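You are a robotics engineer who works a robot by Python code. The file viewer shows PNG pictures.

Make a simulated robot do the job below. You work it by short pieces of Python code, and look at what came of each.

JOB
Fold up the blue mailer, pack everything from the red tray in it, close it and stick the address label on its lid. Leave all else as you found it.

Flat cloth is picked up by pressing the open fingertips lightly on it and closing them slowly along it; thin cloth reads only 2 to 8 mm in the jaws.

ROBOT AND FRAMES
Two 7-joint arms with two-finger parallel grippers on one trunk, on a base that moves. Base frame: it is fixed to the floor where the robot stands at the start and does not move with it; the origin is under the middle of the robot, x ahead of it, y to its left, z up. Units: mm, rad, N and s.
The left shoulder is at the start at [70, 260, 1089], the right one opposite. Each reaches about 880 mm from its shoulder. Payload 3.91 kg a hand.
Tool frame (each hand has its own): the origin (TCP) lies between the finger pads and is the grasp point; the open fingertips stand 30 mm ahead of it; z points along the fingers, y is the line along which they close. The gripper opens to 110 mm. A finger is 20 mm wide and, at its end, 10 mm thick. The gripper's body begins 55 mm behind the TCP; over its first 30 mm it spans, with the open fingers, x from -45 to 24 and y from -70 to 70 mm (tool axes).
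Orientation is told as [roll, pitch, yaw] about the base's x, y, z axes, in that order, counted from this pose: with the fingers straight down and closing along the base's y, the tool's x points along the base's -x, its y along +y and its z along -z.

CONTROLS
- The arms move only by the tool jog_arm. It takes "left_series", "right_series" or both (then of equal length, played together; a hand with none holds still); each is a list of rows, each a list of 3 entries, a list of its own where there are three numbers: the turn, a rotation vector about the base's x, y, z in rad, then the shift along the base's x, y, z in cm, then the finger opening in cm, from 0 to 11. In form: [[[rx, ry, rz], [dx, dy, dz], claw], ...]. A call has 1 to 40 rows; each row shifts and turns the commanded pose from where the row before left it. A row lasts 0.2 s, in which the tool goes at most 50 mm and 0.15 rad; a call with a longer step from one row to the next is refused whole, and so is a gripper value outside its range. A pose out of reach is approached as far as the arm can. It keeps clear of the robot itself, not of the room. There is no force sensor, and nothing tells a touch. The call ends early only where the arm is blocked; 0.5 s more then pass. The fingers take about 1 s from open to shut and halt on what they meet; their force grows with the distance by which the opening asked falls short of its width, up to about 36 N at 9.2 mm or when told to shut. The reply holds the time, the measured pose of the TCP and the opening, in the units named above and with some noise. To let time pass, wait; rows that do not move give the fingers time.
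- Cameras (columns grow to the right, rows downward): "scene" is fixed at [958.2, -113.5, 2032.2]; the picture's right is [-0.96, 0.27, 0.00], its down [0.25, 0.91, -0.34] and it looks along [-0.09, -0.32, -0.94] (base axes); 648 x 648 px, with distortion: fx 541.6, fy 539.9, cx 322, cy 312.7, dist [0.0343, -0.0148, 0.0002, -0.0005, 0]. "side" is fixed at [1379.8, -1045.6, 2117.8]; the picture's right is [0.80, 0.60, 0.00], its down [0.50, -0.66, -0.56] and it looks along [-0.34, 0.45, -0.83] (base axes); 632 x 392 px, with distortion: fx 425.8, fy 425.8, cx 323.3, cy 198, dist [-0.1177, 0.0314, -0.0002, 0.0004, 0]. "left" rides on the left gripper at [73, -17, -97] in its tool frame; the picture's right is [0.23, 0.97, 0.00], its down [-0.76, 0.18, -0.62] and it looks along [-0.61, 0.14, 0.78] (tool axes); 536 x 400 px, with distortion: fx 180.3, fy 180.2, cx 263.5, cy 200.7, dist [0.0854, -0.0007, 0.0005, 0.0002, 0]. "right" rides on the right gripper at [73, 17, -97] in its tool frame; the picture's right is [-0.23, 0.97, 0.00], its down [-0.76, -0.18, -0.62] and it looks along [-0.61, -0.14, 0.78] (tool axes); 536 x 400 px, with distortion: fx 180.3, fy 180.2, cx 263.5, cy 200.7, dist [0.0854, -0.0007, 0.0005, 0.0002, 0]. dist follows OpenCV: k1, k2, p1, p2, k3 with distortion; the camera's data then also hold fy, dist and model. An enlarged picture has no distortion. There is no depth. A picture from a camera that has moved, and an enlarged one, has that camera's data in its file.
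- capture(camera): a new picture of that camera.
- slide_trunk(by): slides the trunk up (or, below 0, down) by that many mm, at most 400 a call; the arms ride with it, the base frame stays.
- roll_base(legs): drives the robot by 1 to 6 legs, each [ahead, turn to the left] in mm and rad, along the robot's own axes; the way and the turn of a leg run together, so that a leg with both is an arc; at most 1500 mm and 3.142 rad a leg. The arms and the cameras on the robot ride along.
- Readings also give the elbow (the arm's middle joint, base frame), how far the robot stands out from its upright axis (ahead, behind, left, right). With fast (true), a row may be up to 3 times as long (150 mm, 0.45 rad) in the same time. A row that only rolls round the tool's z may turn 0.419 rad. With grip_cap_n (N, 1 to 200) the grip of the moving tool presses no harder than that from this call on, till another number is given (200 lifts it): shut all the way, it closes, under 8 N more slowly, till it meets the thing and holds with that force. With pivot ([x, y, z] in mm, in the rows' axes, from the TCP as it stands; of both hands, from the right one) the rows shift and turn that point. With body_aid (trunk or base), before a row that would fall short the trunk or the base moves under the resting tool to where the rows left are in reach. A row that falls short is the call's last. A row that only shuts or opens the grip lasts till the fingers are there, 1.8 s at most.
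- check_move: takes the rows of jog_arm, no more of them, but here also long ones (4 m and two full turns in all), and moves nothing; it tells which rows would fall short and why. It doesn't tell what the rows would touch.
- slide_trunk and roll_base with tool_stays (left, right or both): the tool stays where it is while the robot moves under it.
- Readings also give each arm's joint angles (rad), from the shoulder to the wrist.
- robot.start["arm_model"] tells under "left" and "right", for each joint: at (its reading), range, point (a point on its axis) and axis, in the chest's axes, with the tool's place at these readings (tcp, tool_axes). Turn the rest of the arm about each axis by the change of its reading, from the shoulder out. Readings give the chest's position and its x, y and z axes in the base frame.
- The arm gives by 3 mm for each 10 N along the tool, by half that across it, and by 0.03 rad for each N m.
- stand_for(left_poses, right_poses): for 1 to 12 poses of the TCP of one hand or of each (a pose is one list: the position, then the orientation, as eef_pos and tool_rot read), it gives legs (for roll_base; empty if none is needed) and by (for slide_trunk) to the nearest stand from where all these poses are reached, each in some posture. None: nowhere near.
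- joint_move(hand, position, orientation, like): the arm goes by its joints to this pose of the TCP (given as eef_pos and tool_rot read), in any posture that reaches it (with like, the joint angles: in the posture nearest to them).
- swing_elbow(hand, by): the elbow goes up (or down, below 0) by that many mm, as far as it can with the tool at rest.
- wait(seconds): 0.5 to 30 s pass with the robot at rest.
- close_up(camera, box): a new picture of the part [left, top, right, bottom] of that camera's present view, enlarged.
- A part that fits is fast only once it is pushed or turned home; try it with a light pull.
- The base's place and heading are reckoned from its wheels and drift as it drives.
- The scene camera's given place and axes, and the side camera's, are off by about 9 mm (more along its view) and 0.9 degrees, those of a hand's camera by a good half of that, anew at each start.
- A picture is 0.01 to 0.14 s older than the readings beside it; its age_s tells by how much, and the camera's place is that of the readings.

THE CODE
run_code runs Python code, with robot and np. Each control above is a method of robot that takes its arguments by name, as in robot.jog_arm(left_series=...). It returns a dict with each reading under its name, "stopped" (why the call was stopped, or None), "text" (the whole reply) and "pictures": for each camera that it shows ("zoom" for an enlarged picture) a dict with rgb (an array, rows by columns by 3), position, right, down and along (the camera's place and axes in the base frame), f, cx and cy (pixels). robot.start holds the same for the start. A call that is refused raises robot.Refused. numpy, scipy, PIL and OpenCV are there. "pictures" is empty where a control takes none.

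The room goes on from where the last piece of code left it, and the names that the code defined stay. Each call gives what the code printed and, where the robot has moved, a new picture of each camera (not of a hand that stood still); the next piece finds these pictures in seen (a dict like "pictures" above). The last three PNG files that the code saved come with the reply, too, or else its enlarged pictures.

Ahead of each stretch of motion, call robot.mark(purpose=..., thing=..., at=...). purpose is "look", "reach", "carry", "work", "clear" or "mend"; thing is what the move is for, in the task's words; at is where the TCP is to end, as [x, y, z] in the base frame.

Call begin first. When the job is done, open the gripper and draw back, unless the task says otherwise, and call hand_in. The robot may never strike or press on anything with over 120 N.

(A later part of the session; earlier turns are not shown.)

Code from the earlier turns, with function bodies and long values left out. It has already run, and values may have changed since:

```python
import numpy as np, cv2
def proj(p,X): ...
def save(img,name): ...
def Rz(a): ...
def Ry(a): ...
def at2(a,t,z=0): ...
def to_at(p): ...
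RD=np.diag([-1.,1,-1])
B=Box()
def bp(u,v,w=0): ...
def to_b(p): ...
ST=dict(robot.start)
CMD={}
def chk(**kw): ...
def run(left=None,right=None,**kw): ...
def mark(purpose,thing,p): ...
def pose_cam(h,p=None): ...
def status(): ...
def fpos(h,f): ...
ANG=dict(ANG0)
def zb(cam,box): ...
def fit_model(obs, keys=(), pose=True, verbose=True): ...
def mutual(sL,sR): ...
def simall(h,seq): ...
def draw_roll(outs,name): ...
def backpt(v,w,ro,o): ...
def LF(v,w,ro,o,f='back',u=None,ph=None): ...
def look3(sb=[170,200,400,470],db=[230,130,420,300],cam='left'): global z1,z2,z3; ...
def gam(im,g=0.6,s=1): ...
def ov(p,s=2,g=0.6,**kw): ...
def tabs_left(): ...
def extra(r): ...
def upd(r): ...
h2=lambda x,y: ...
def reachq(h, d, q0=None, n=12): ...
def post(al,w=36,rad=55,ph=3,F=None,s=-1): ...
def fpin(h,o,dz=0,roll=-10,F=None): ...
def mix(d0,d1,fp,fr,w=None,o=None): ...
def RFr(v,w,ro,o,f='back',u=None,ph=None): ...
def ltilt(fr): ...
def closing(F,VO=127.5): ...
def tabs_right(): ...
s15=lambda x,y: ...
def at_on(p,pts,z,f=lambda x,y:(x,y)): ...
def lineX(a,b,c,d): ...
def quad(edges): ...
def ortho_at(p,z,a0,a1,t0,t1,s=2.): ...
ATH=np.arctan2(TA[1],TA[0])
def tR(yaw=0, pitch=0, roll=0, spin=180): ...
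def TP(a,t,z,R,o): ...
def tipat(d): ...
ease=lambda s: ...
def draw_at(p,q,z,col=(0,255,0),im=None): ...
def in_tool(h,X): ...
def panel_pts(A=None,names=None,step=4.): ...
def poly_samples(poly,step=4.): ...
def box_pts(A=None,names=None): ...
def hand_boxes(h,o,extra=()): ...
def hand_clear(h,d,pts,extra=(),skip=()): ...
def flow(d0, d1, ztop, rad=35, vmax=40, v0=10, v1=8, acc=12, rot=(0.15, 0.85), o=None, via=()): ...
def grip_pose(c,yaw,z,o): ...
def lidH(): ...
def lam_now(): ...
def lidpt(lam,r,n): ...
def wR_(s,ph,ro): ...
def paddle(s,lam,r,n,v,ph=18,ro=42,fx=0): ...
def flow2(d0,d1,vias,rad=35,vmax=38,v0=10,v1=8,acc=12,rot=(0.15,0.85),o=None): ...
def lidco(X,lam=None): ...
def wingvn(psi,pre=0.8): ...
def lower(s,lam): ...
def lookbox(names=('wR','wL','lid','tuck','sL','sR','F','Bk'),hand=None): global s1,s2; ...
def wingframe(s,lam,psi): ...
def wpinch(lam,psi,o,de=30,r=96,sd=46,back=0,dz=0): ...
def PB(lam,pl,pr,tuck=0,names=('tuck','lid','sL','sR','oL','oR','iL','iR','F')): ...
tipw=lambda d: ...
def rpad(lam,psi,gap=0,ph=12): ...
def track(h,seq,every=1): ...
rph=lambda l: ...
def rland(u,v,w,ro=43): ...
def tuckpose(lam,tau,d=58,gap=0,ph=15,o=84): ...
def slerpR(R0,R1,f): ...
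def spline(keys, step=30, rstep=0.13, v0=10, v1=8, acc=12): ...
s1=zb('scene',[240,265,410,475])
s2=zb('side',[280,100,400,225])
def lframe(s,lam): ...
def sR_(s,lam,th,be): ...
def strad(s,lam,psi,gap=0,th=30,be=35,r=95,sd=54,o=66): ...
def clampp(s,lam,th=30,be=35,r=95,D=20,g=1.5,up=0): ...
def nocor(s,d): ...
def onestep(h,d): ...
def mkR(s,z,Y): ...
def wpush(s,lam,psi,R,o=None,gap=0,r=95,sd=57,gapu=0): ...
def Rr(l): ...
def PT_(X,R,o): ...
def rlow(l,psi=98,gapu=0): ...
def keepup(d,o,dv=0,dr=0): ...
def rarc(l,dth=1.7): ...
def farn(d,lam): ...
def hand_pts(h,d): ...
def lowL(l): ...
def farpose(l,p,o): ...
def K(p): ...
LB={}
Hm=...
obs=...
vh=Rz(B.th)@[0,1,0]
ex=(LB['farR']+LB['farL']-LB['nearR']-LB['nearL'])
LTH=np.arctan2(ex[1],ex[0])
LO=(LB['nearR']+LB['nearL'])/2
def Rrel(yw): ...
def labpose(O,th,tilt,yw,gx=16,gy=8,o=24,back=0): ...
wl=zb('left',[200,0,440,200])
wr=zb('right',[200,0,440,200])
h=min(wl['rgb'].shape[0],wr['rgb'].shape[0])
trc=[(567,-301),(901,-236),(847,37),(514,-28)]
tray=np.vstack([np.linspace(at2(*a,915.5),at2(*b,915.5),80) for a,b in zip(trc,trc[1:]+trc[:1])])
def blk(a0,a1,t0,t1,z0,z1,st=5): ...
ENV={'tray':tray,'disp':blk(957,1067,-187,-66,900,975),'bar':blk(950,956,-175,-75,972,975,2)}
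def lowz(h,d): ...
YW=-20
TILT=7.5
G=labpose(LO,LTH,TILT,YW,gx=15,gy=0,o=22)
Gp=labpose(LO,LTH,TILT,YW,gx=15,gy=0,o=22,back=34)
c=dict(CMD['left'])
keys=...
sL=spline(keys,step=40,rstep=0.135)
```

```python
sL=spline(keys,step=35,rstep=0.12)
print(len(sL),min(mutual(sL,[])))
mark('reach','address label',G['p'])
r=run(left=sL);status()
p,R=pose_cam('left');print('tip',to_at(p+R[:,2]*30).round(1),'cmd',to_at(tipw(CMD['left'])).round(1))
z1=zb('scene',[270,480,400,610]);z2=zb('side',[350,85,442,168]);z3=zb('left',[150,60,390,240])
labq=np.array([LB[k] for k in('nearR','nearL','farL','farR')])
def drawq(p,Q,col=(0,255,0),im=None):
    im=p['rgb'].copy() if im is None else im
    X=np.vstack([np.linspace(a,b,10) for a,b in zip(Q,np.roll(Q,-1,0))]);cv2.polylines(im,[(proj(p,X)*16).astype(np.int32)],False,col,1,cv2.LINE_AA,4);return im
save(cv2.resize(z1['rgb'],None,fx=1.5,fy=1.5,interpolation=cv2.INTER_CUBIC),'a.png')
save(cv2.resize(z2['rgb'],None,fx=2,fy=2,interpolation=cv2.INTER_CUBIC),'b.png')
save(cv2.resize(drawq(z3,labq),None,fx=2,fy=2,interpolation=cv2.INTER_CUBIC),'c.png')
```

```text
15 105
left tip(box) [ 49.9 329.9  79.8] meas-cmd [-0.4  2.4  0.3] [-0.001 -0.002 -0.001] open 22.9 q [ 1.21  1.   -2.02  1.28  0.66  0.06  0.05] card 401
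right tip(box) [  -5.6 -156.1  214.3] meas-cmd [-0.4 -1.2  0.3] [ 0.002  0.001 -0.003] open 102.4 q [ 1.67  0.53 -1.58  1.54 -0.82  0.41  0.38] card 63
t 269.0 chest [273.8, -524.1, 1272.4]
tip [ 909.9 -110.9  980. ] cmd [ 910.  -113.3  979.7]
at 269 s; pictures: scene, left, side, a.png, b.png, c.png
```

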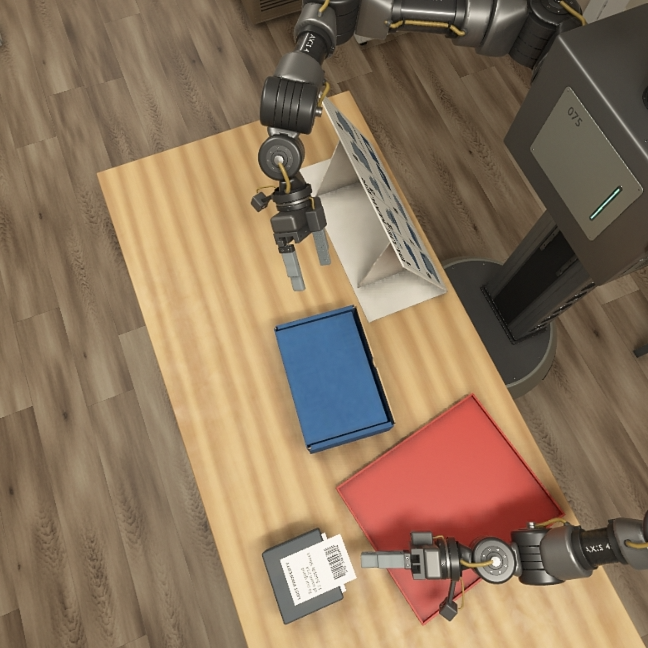

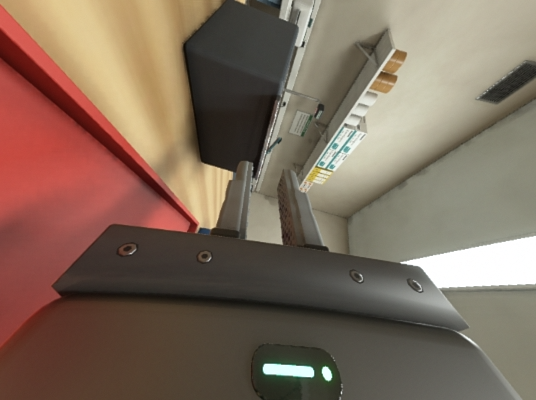

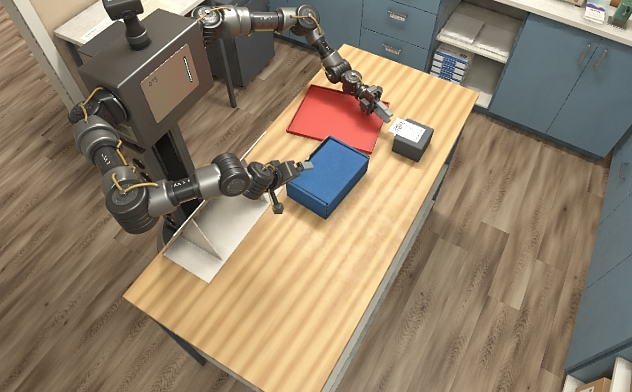

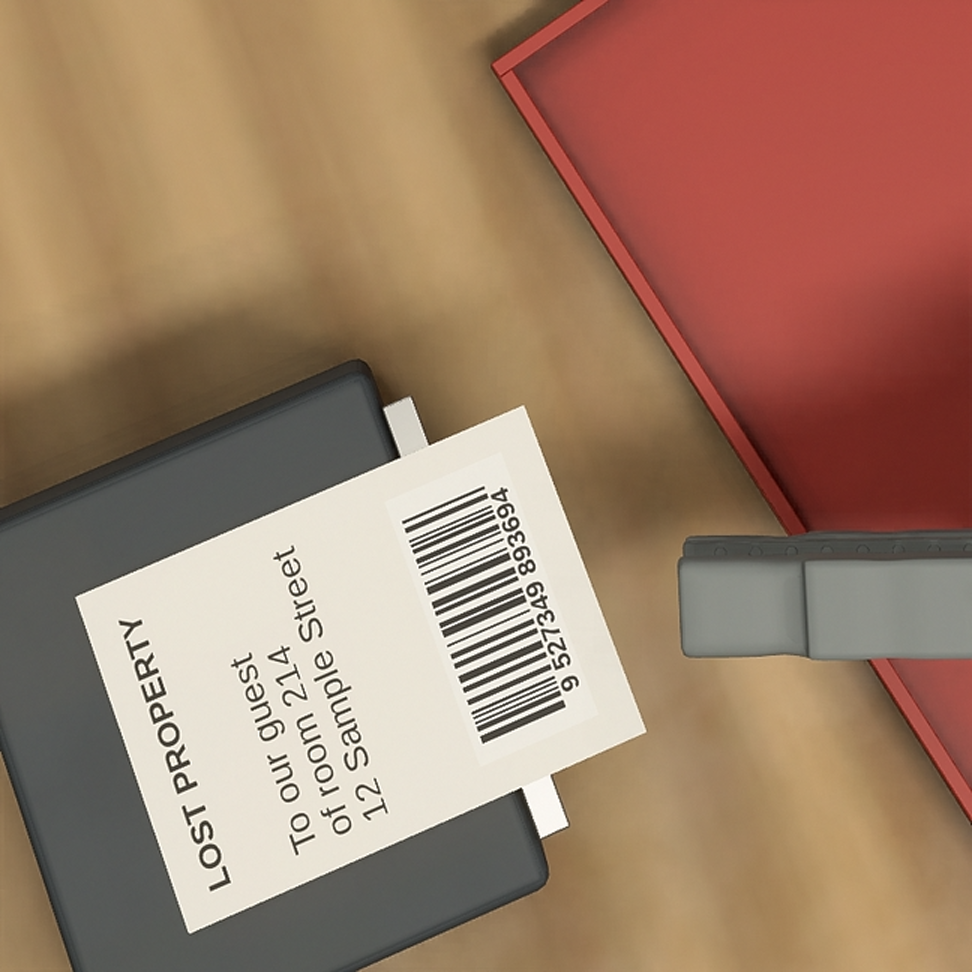

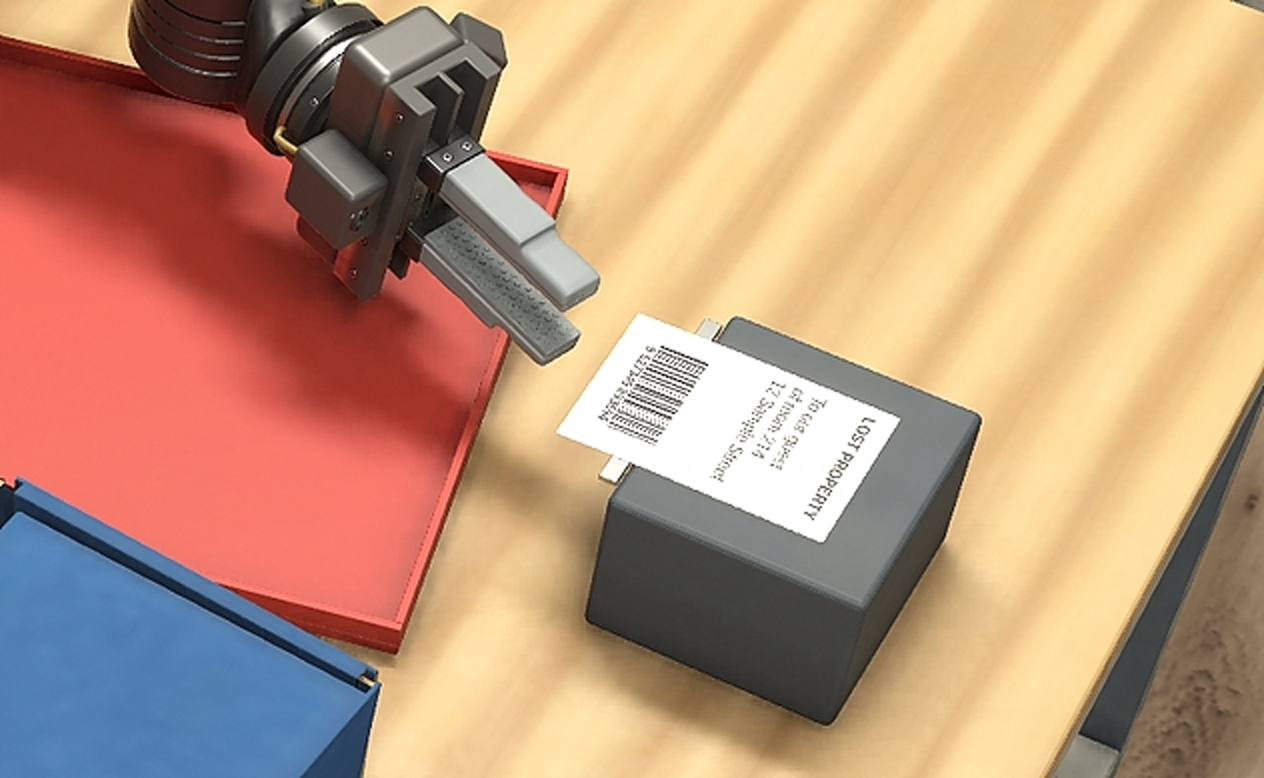

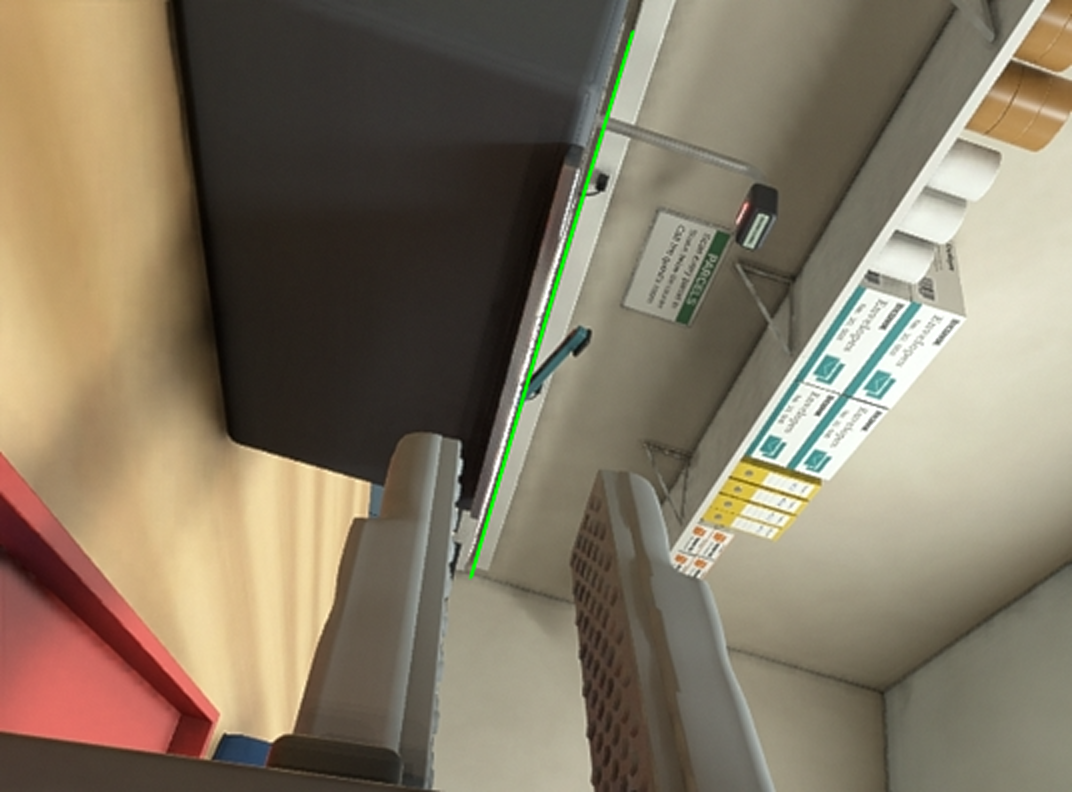

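```python
z4=zb('left',[235,110,315,215])
im=z4['rgb'].copy()
for k in ('nearL','nearR','barL','barR'):
    for dz,col in ((0,(0,255,0)),(-2,(255,0,0))):
        q=proj(z4,LB[k]+[0,0,dz])[0];cv2.circle(im,tuple(np.round(q).astype(int).tolist()),2,col,1)
save(cv2.resize(im,None,fx=2.2,fy=2.2,interpolation=cv2.INTER_CUBIC),'c.png')
o=ST['left_opening']
fq=lambda y:np.array([fpos('left',f) for f in [(-10,y,30),(10,y,30),(10,y,8),(-10,y,8)]])
im=drawq(z1,fq(o/2+9));im=drawq(z1,fq(-o/2),(255,0,0),im);im=drawq(z1,labq,(0,0,255),im);save(cv2.resize(im,None,fx=1.5,fy=1.5,interpolation=cv2.INTER_CUBIC),'a.png')
im=drawq(z2,fq(o/2+9));im=drawq(z2,fq(-o/2),(255,0,0),im);im=drawq(z2,labq,(0,0,255),im);save(cv2.resize(im,None,fx=2,fy=2,interpolation=cv2.INTER_CUBIC),'b.png')
print(z4['position'])
```

```text
[807.373 120.296 974.203]
at 269 s; pictures: c.png, a.png, b.png
```

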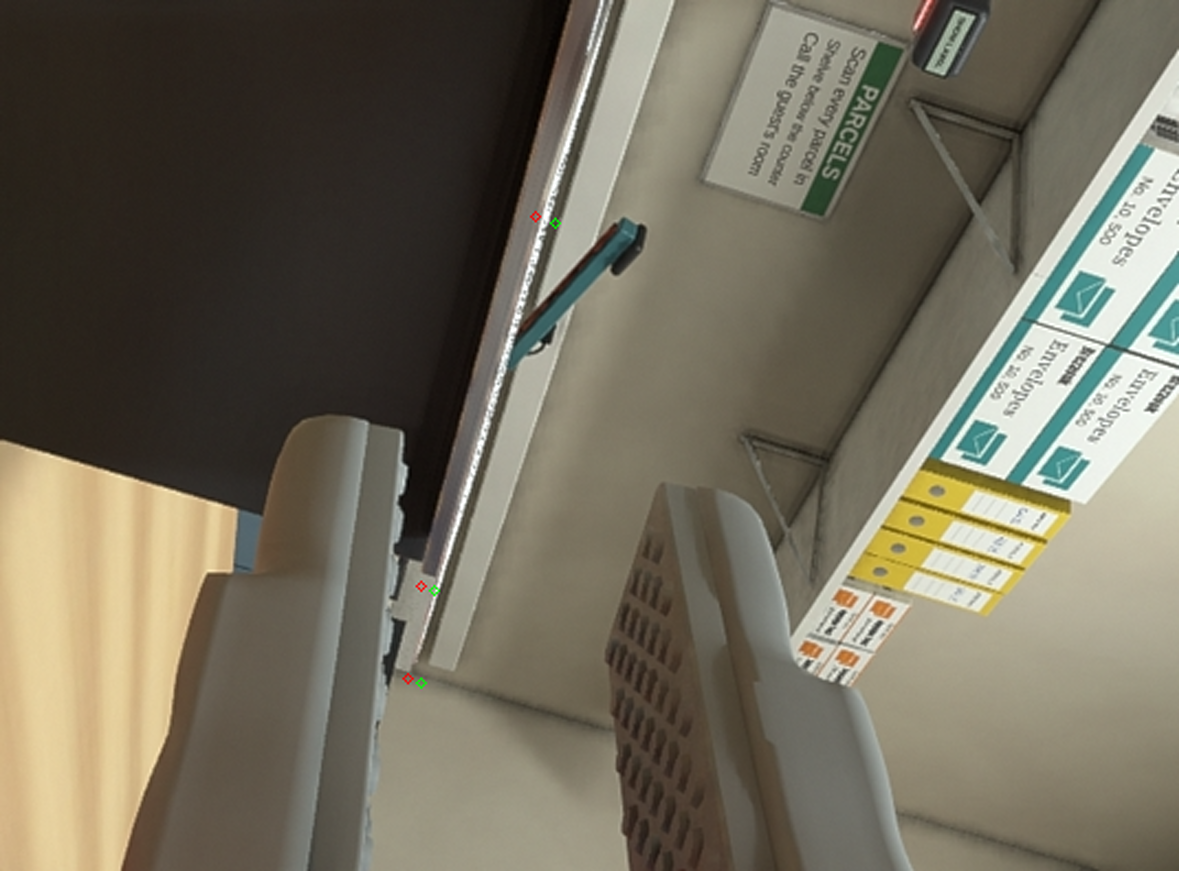

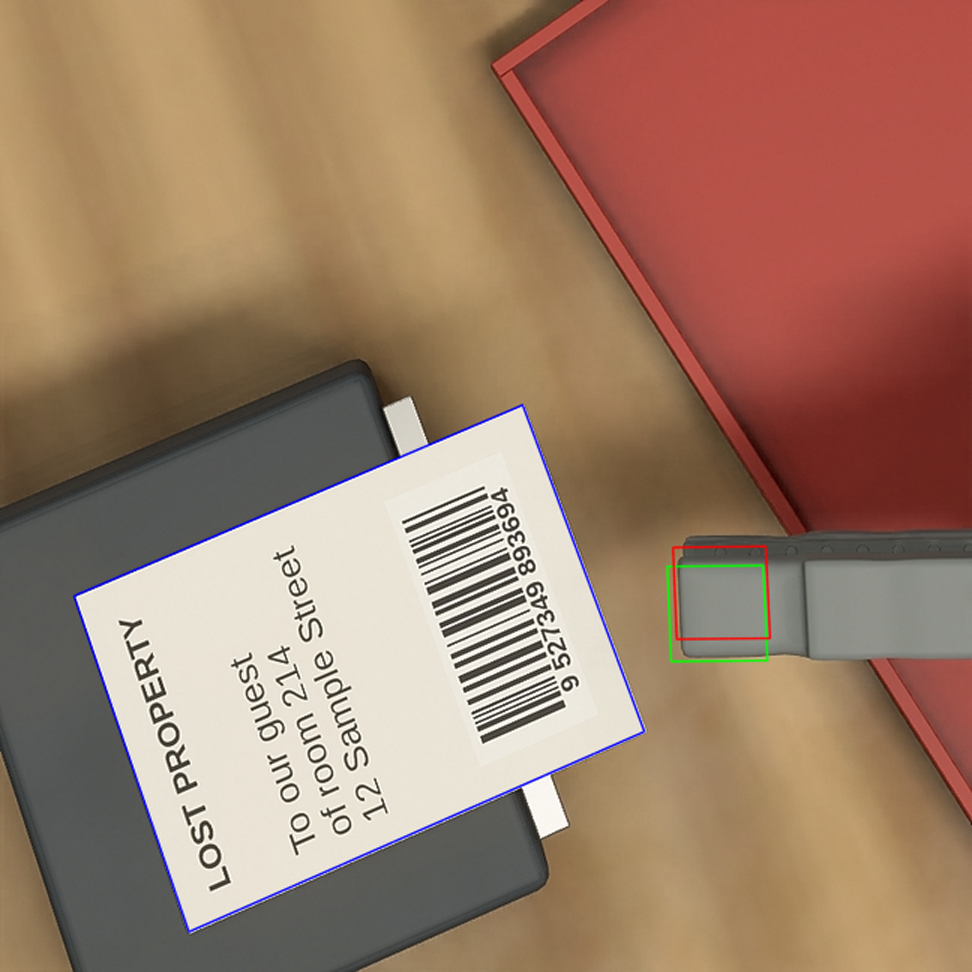

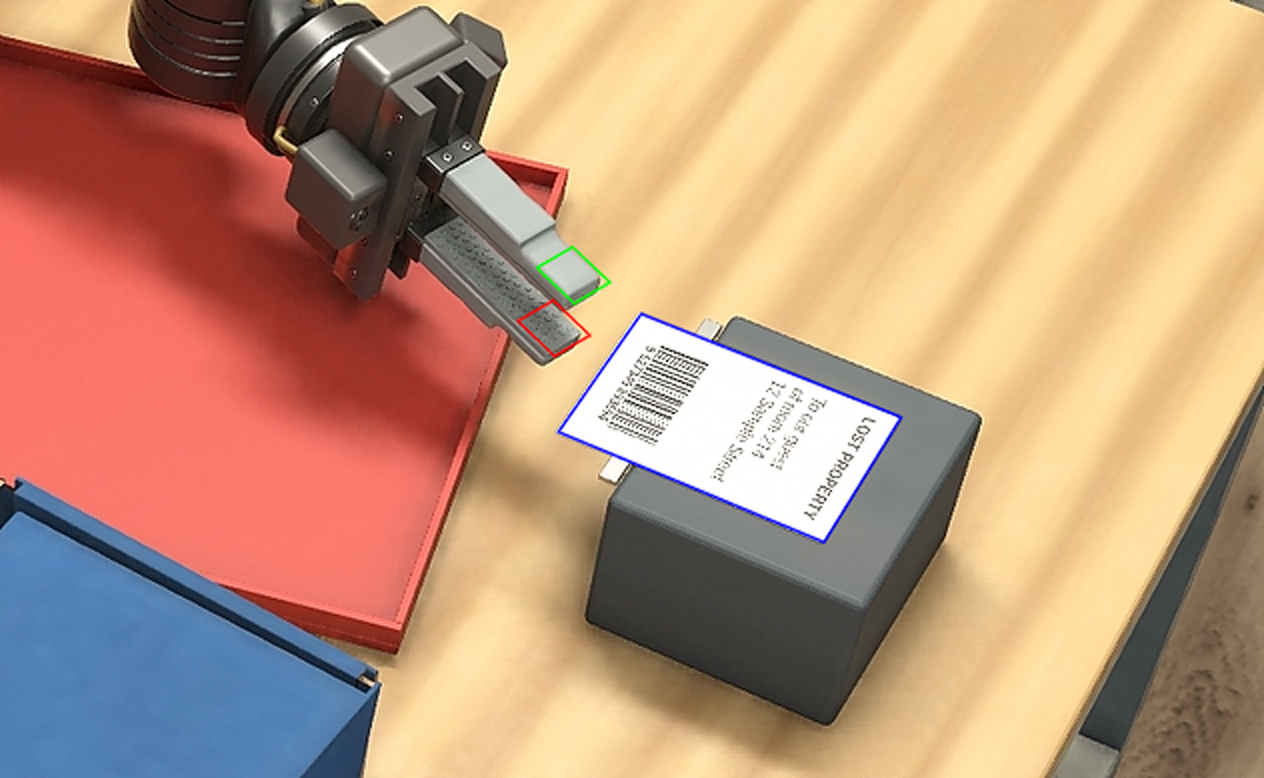

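```python
G=labpose(LO,LTH,TILT,YW,gx=17,gy=-1,o=22)
c=dict(CMD['left'])
sL=[dict(G,p=c['p']+(G['p']-c['p'])*f) for f in (0.3,0.65,0.9,1.0)]+[dict(G,o=0.)]
print(hand_clear('left',G,ENV))
mark('reach','address label',G['p'])
r=run(left=sL);status()
p,R=pose_cam('left');print('tip',to_at(p+R[:,2]*30).round(1),'cmd',to_at(tipw(CMD['left'])).round(1))
def looklab():
    global z1,z2,z3
    z1=zb('scene',[255,490,395,630]);z2=zb('side',[350,85,442,168]);z3=zb('left',[150,20,390,240])
    save(cv2.resize(drawq(z1,labq),None,fx=1.5,fy=1.5,interpolation=cv2.INTER_CUBIC),'a.png')
    save(cv2.resize(drawq(z2,labq),None,fx=2,fy=2,interpolation=cv2.INTER_CUBIC),'b.png')
    save(cv2.resize(z3['rgb'],None,fx=2,fy=2,interpolation=cv2.INTER_CUBIC),'c.png')
looklab()
```

```text
(6, 'body', 'tray')
left tip(box) [ 85.8 320.   76.8] meas-cmd [0.8 2.3 1.3] [-0.    -0.006 -0.002] open 0.2 q [ 1.22  0.91 -2.03  1.16  0.64  0.06  0.11] card 394
right tip(box) [  -6.1 -156.2  214.5] meas-cmd [-0.9 -1.4  0.5] [ 0.002  0.001 -0.003] open 102.4 q [ 1.68  0.53 -1.58  1.53 -0.83  0.41  0.38] card 63
t 270.8 chest [273.2, -522.5, 1268.7]
tip [ 944.6 -124.4  977. ] cmd [ 943.5 -126.5  975.5]
at 271 s; pictures: scene, left, side, a.png, b.png, c.png
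```

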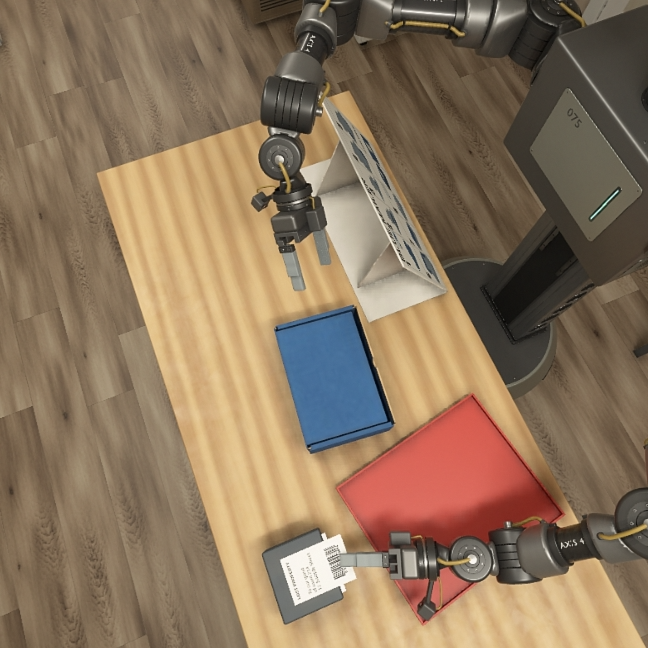

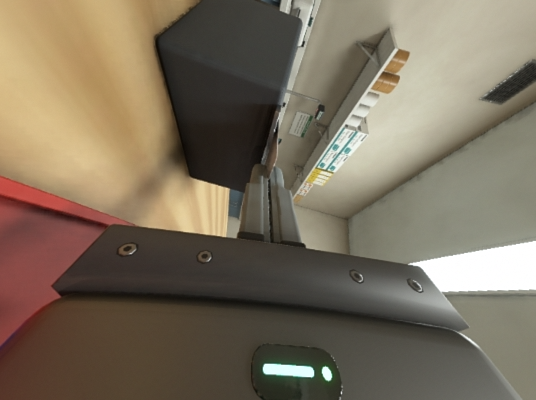

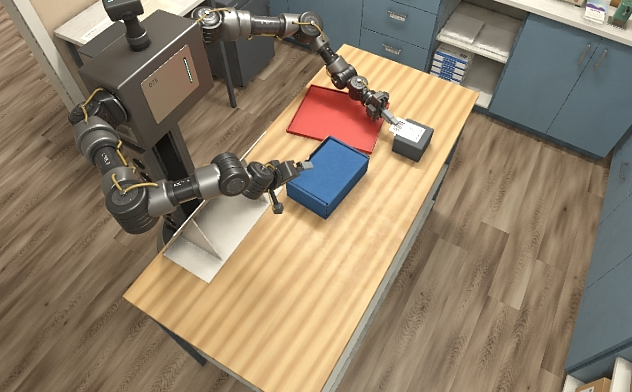

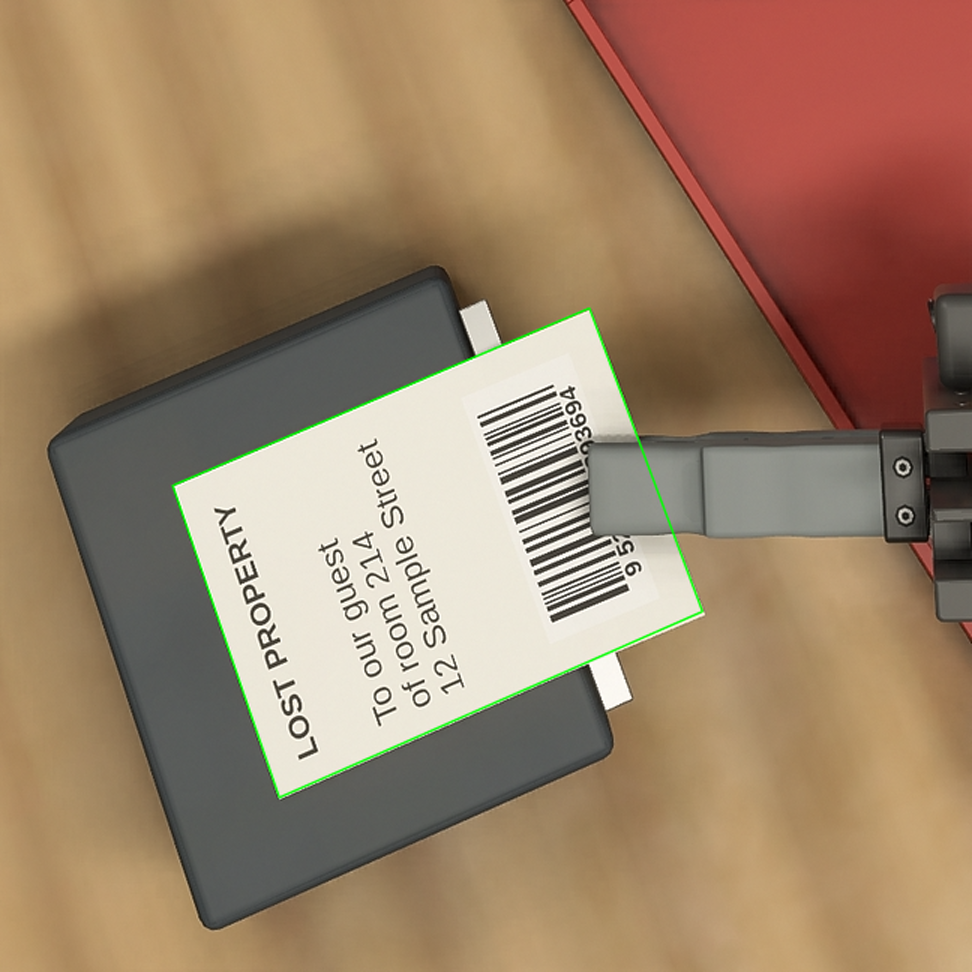

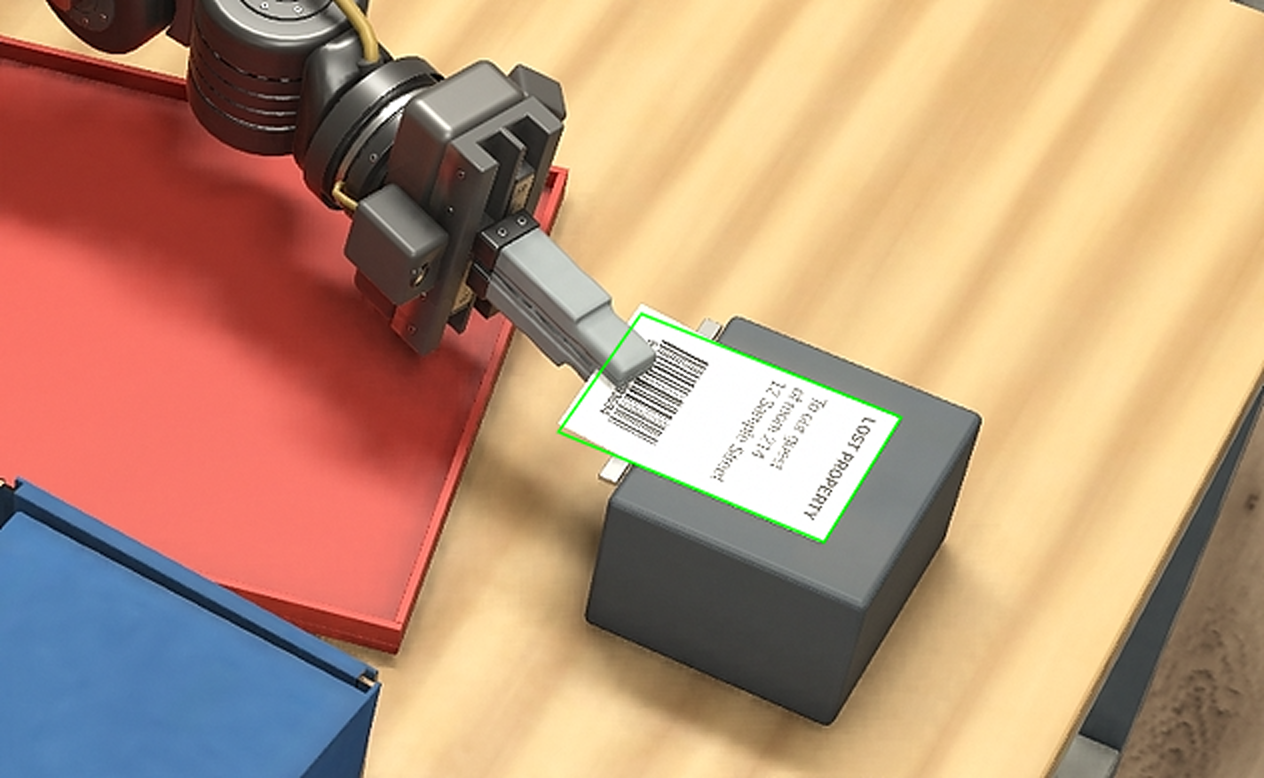

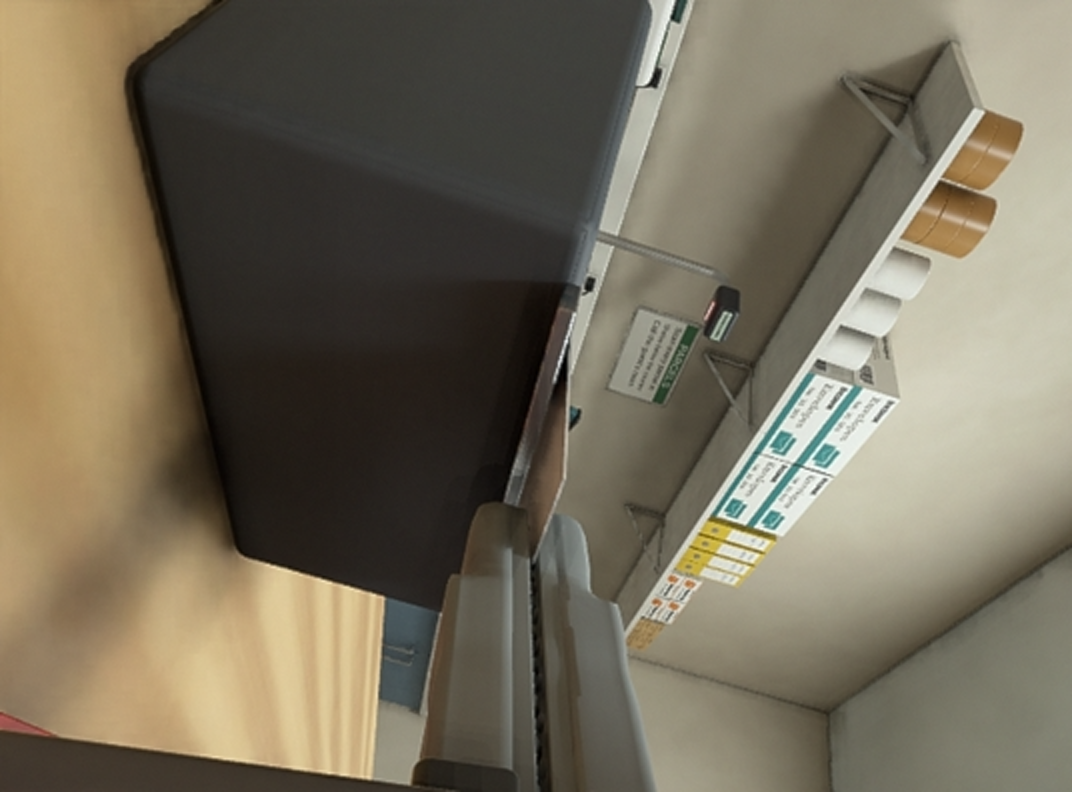

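```python
c=dict(CMD['left']);lx=Rz(LTH)@[1,0,0]
sL=[dict(c,p=c['p']+[0,0,h]+f*lx) for h,f in ((4,0.4),(11,1.2),(19,2.2),(27,3.5))]
mark('work','address label',sL[-1]['p'])
r=run(left=sL);status();looklab()
```

```text
left tip(box) [ 87.9 322.  103.5] meas-cmd [-0.6  3.9  1.2] [-0.001 -0.001 -0.003] open 0.1 q [ 1.29  0.94 -2.02  1.22  0.58  0.06  0.1 ] card 397
right tip(box) [  -5.8 -156.   214.4] meas-cmd [-0.6 -1.1  0.4] [ 0.002  0.001 -0.003] open 102.4 q [ 1.68  0.53 -1.58  1.53 -0.83  0.41  0.38] card 63
t 272.0 chest [273.5, -522.2, 1268.6]
at 272 s; pictures: scene, left, side, a.png, b.png, c.png
```

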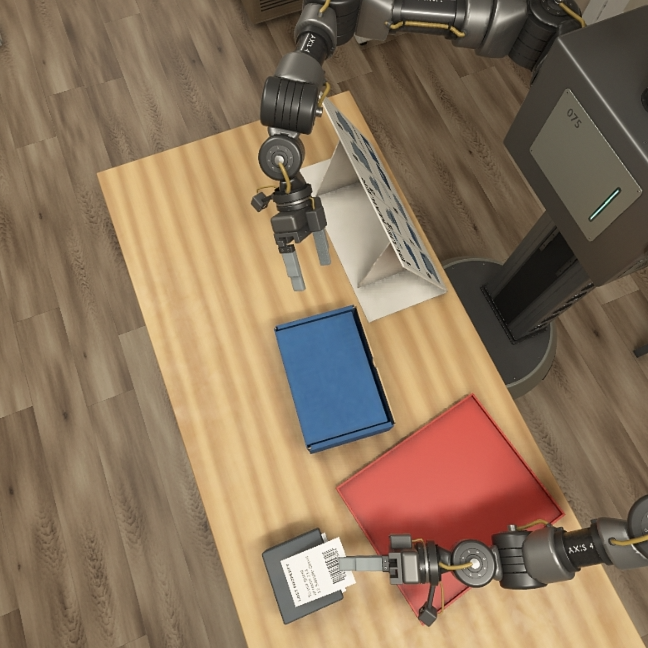

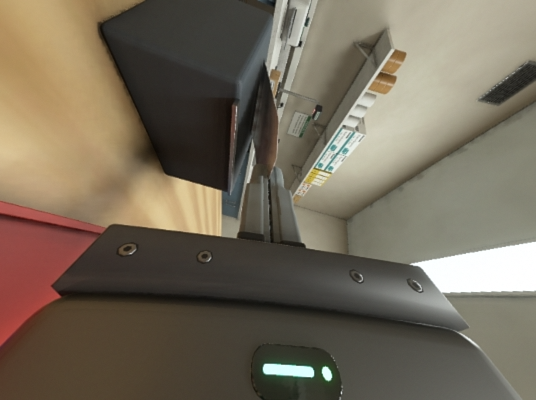

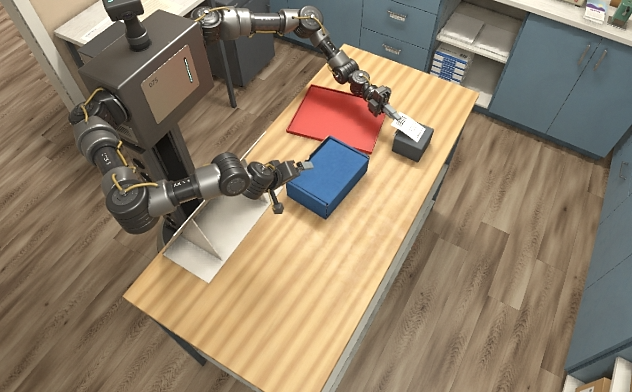

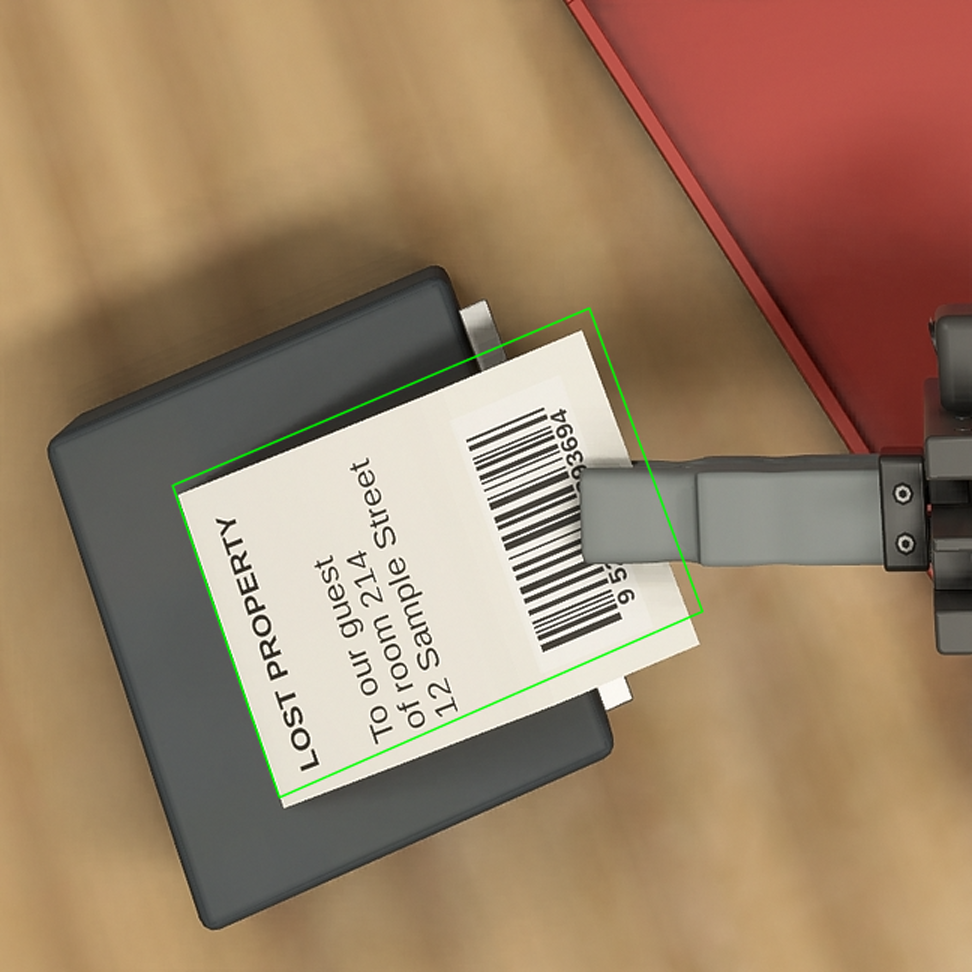

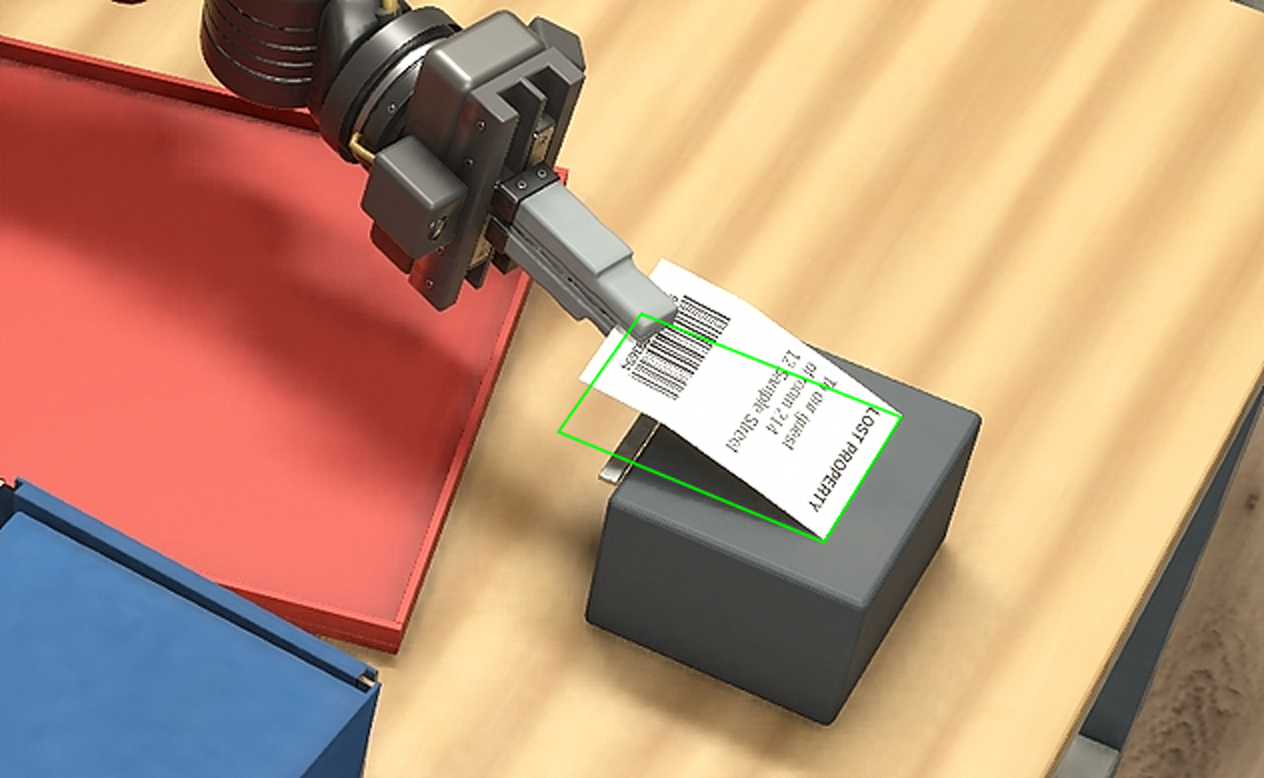

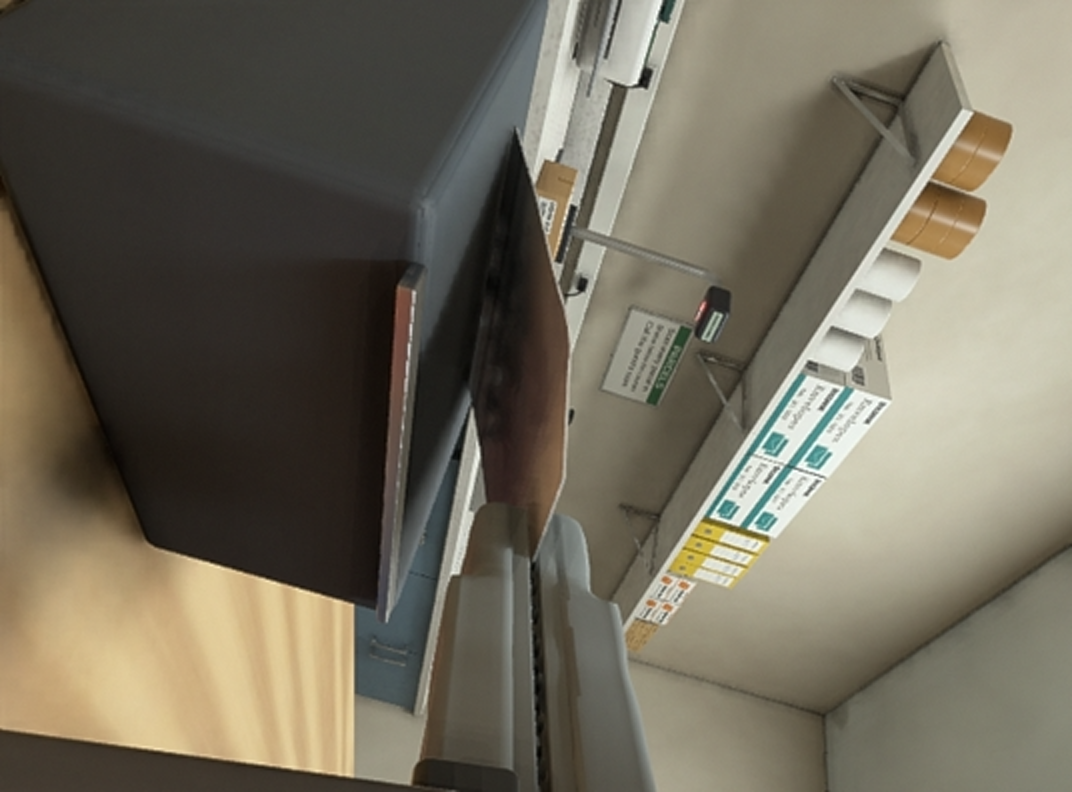

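```python
c=dict(CMD['left']);ly=Rz(LTH)@[0,1,0]
sL=[dict(c,p=c['p']+[0,0,h]+f*lx+g*ly) for h,f,g in ((7,1,0),(18,0,-1),(30,-3,-4),(38,-7,-9))]
mark('carry','address label',sL[-1]['p'])
r=run(left=sL);status()
z1=zb('scene',[255,490,395,630]);z2=zb('side',[370,85,442,155]);z3=zb('left',[205,50,325,200])
save(cv2.resize(z1['rgb'],None,fx=1.5,fy=1.5,interpolation=cv2.INTER_CUBIC),'a.png')
save(cv2.resize(z2['rgb'],None,fx=2,fy=2,interpolation=cv2.INTER_CUBIC),'b.png')
save(cv2.resize(gam(z3['rgb'],.7),None,fx=2,fy=2,interpolation=cv2.INTER_CUBIC),'c.png')
```

```text
left tip(box) [ 81.  312.3 140.6] meas-cmd [-1.3  3.7  0.2] [-0.001 -0.001 -0.001] open 0.1 q [ 1.38  1.   -2.04  1.36  0.51 -0.    0.07] card 402
right tip(box) [  -5.7 -156.   214.3] meas-cmd [-0.5 -1.1  0.2] [ 0.002  0.002 -0.003] open 102.4 q [ 1.67  0.53 -1.58  1.54 -0.82  0.41  0.38] card 61
t 273.3 chest [272.5, -523.1, 1271.6]
at 273 s; pictures: scene, left, side, a.png, b.png, c.png
```

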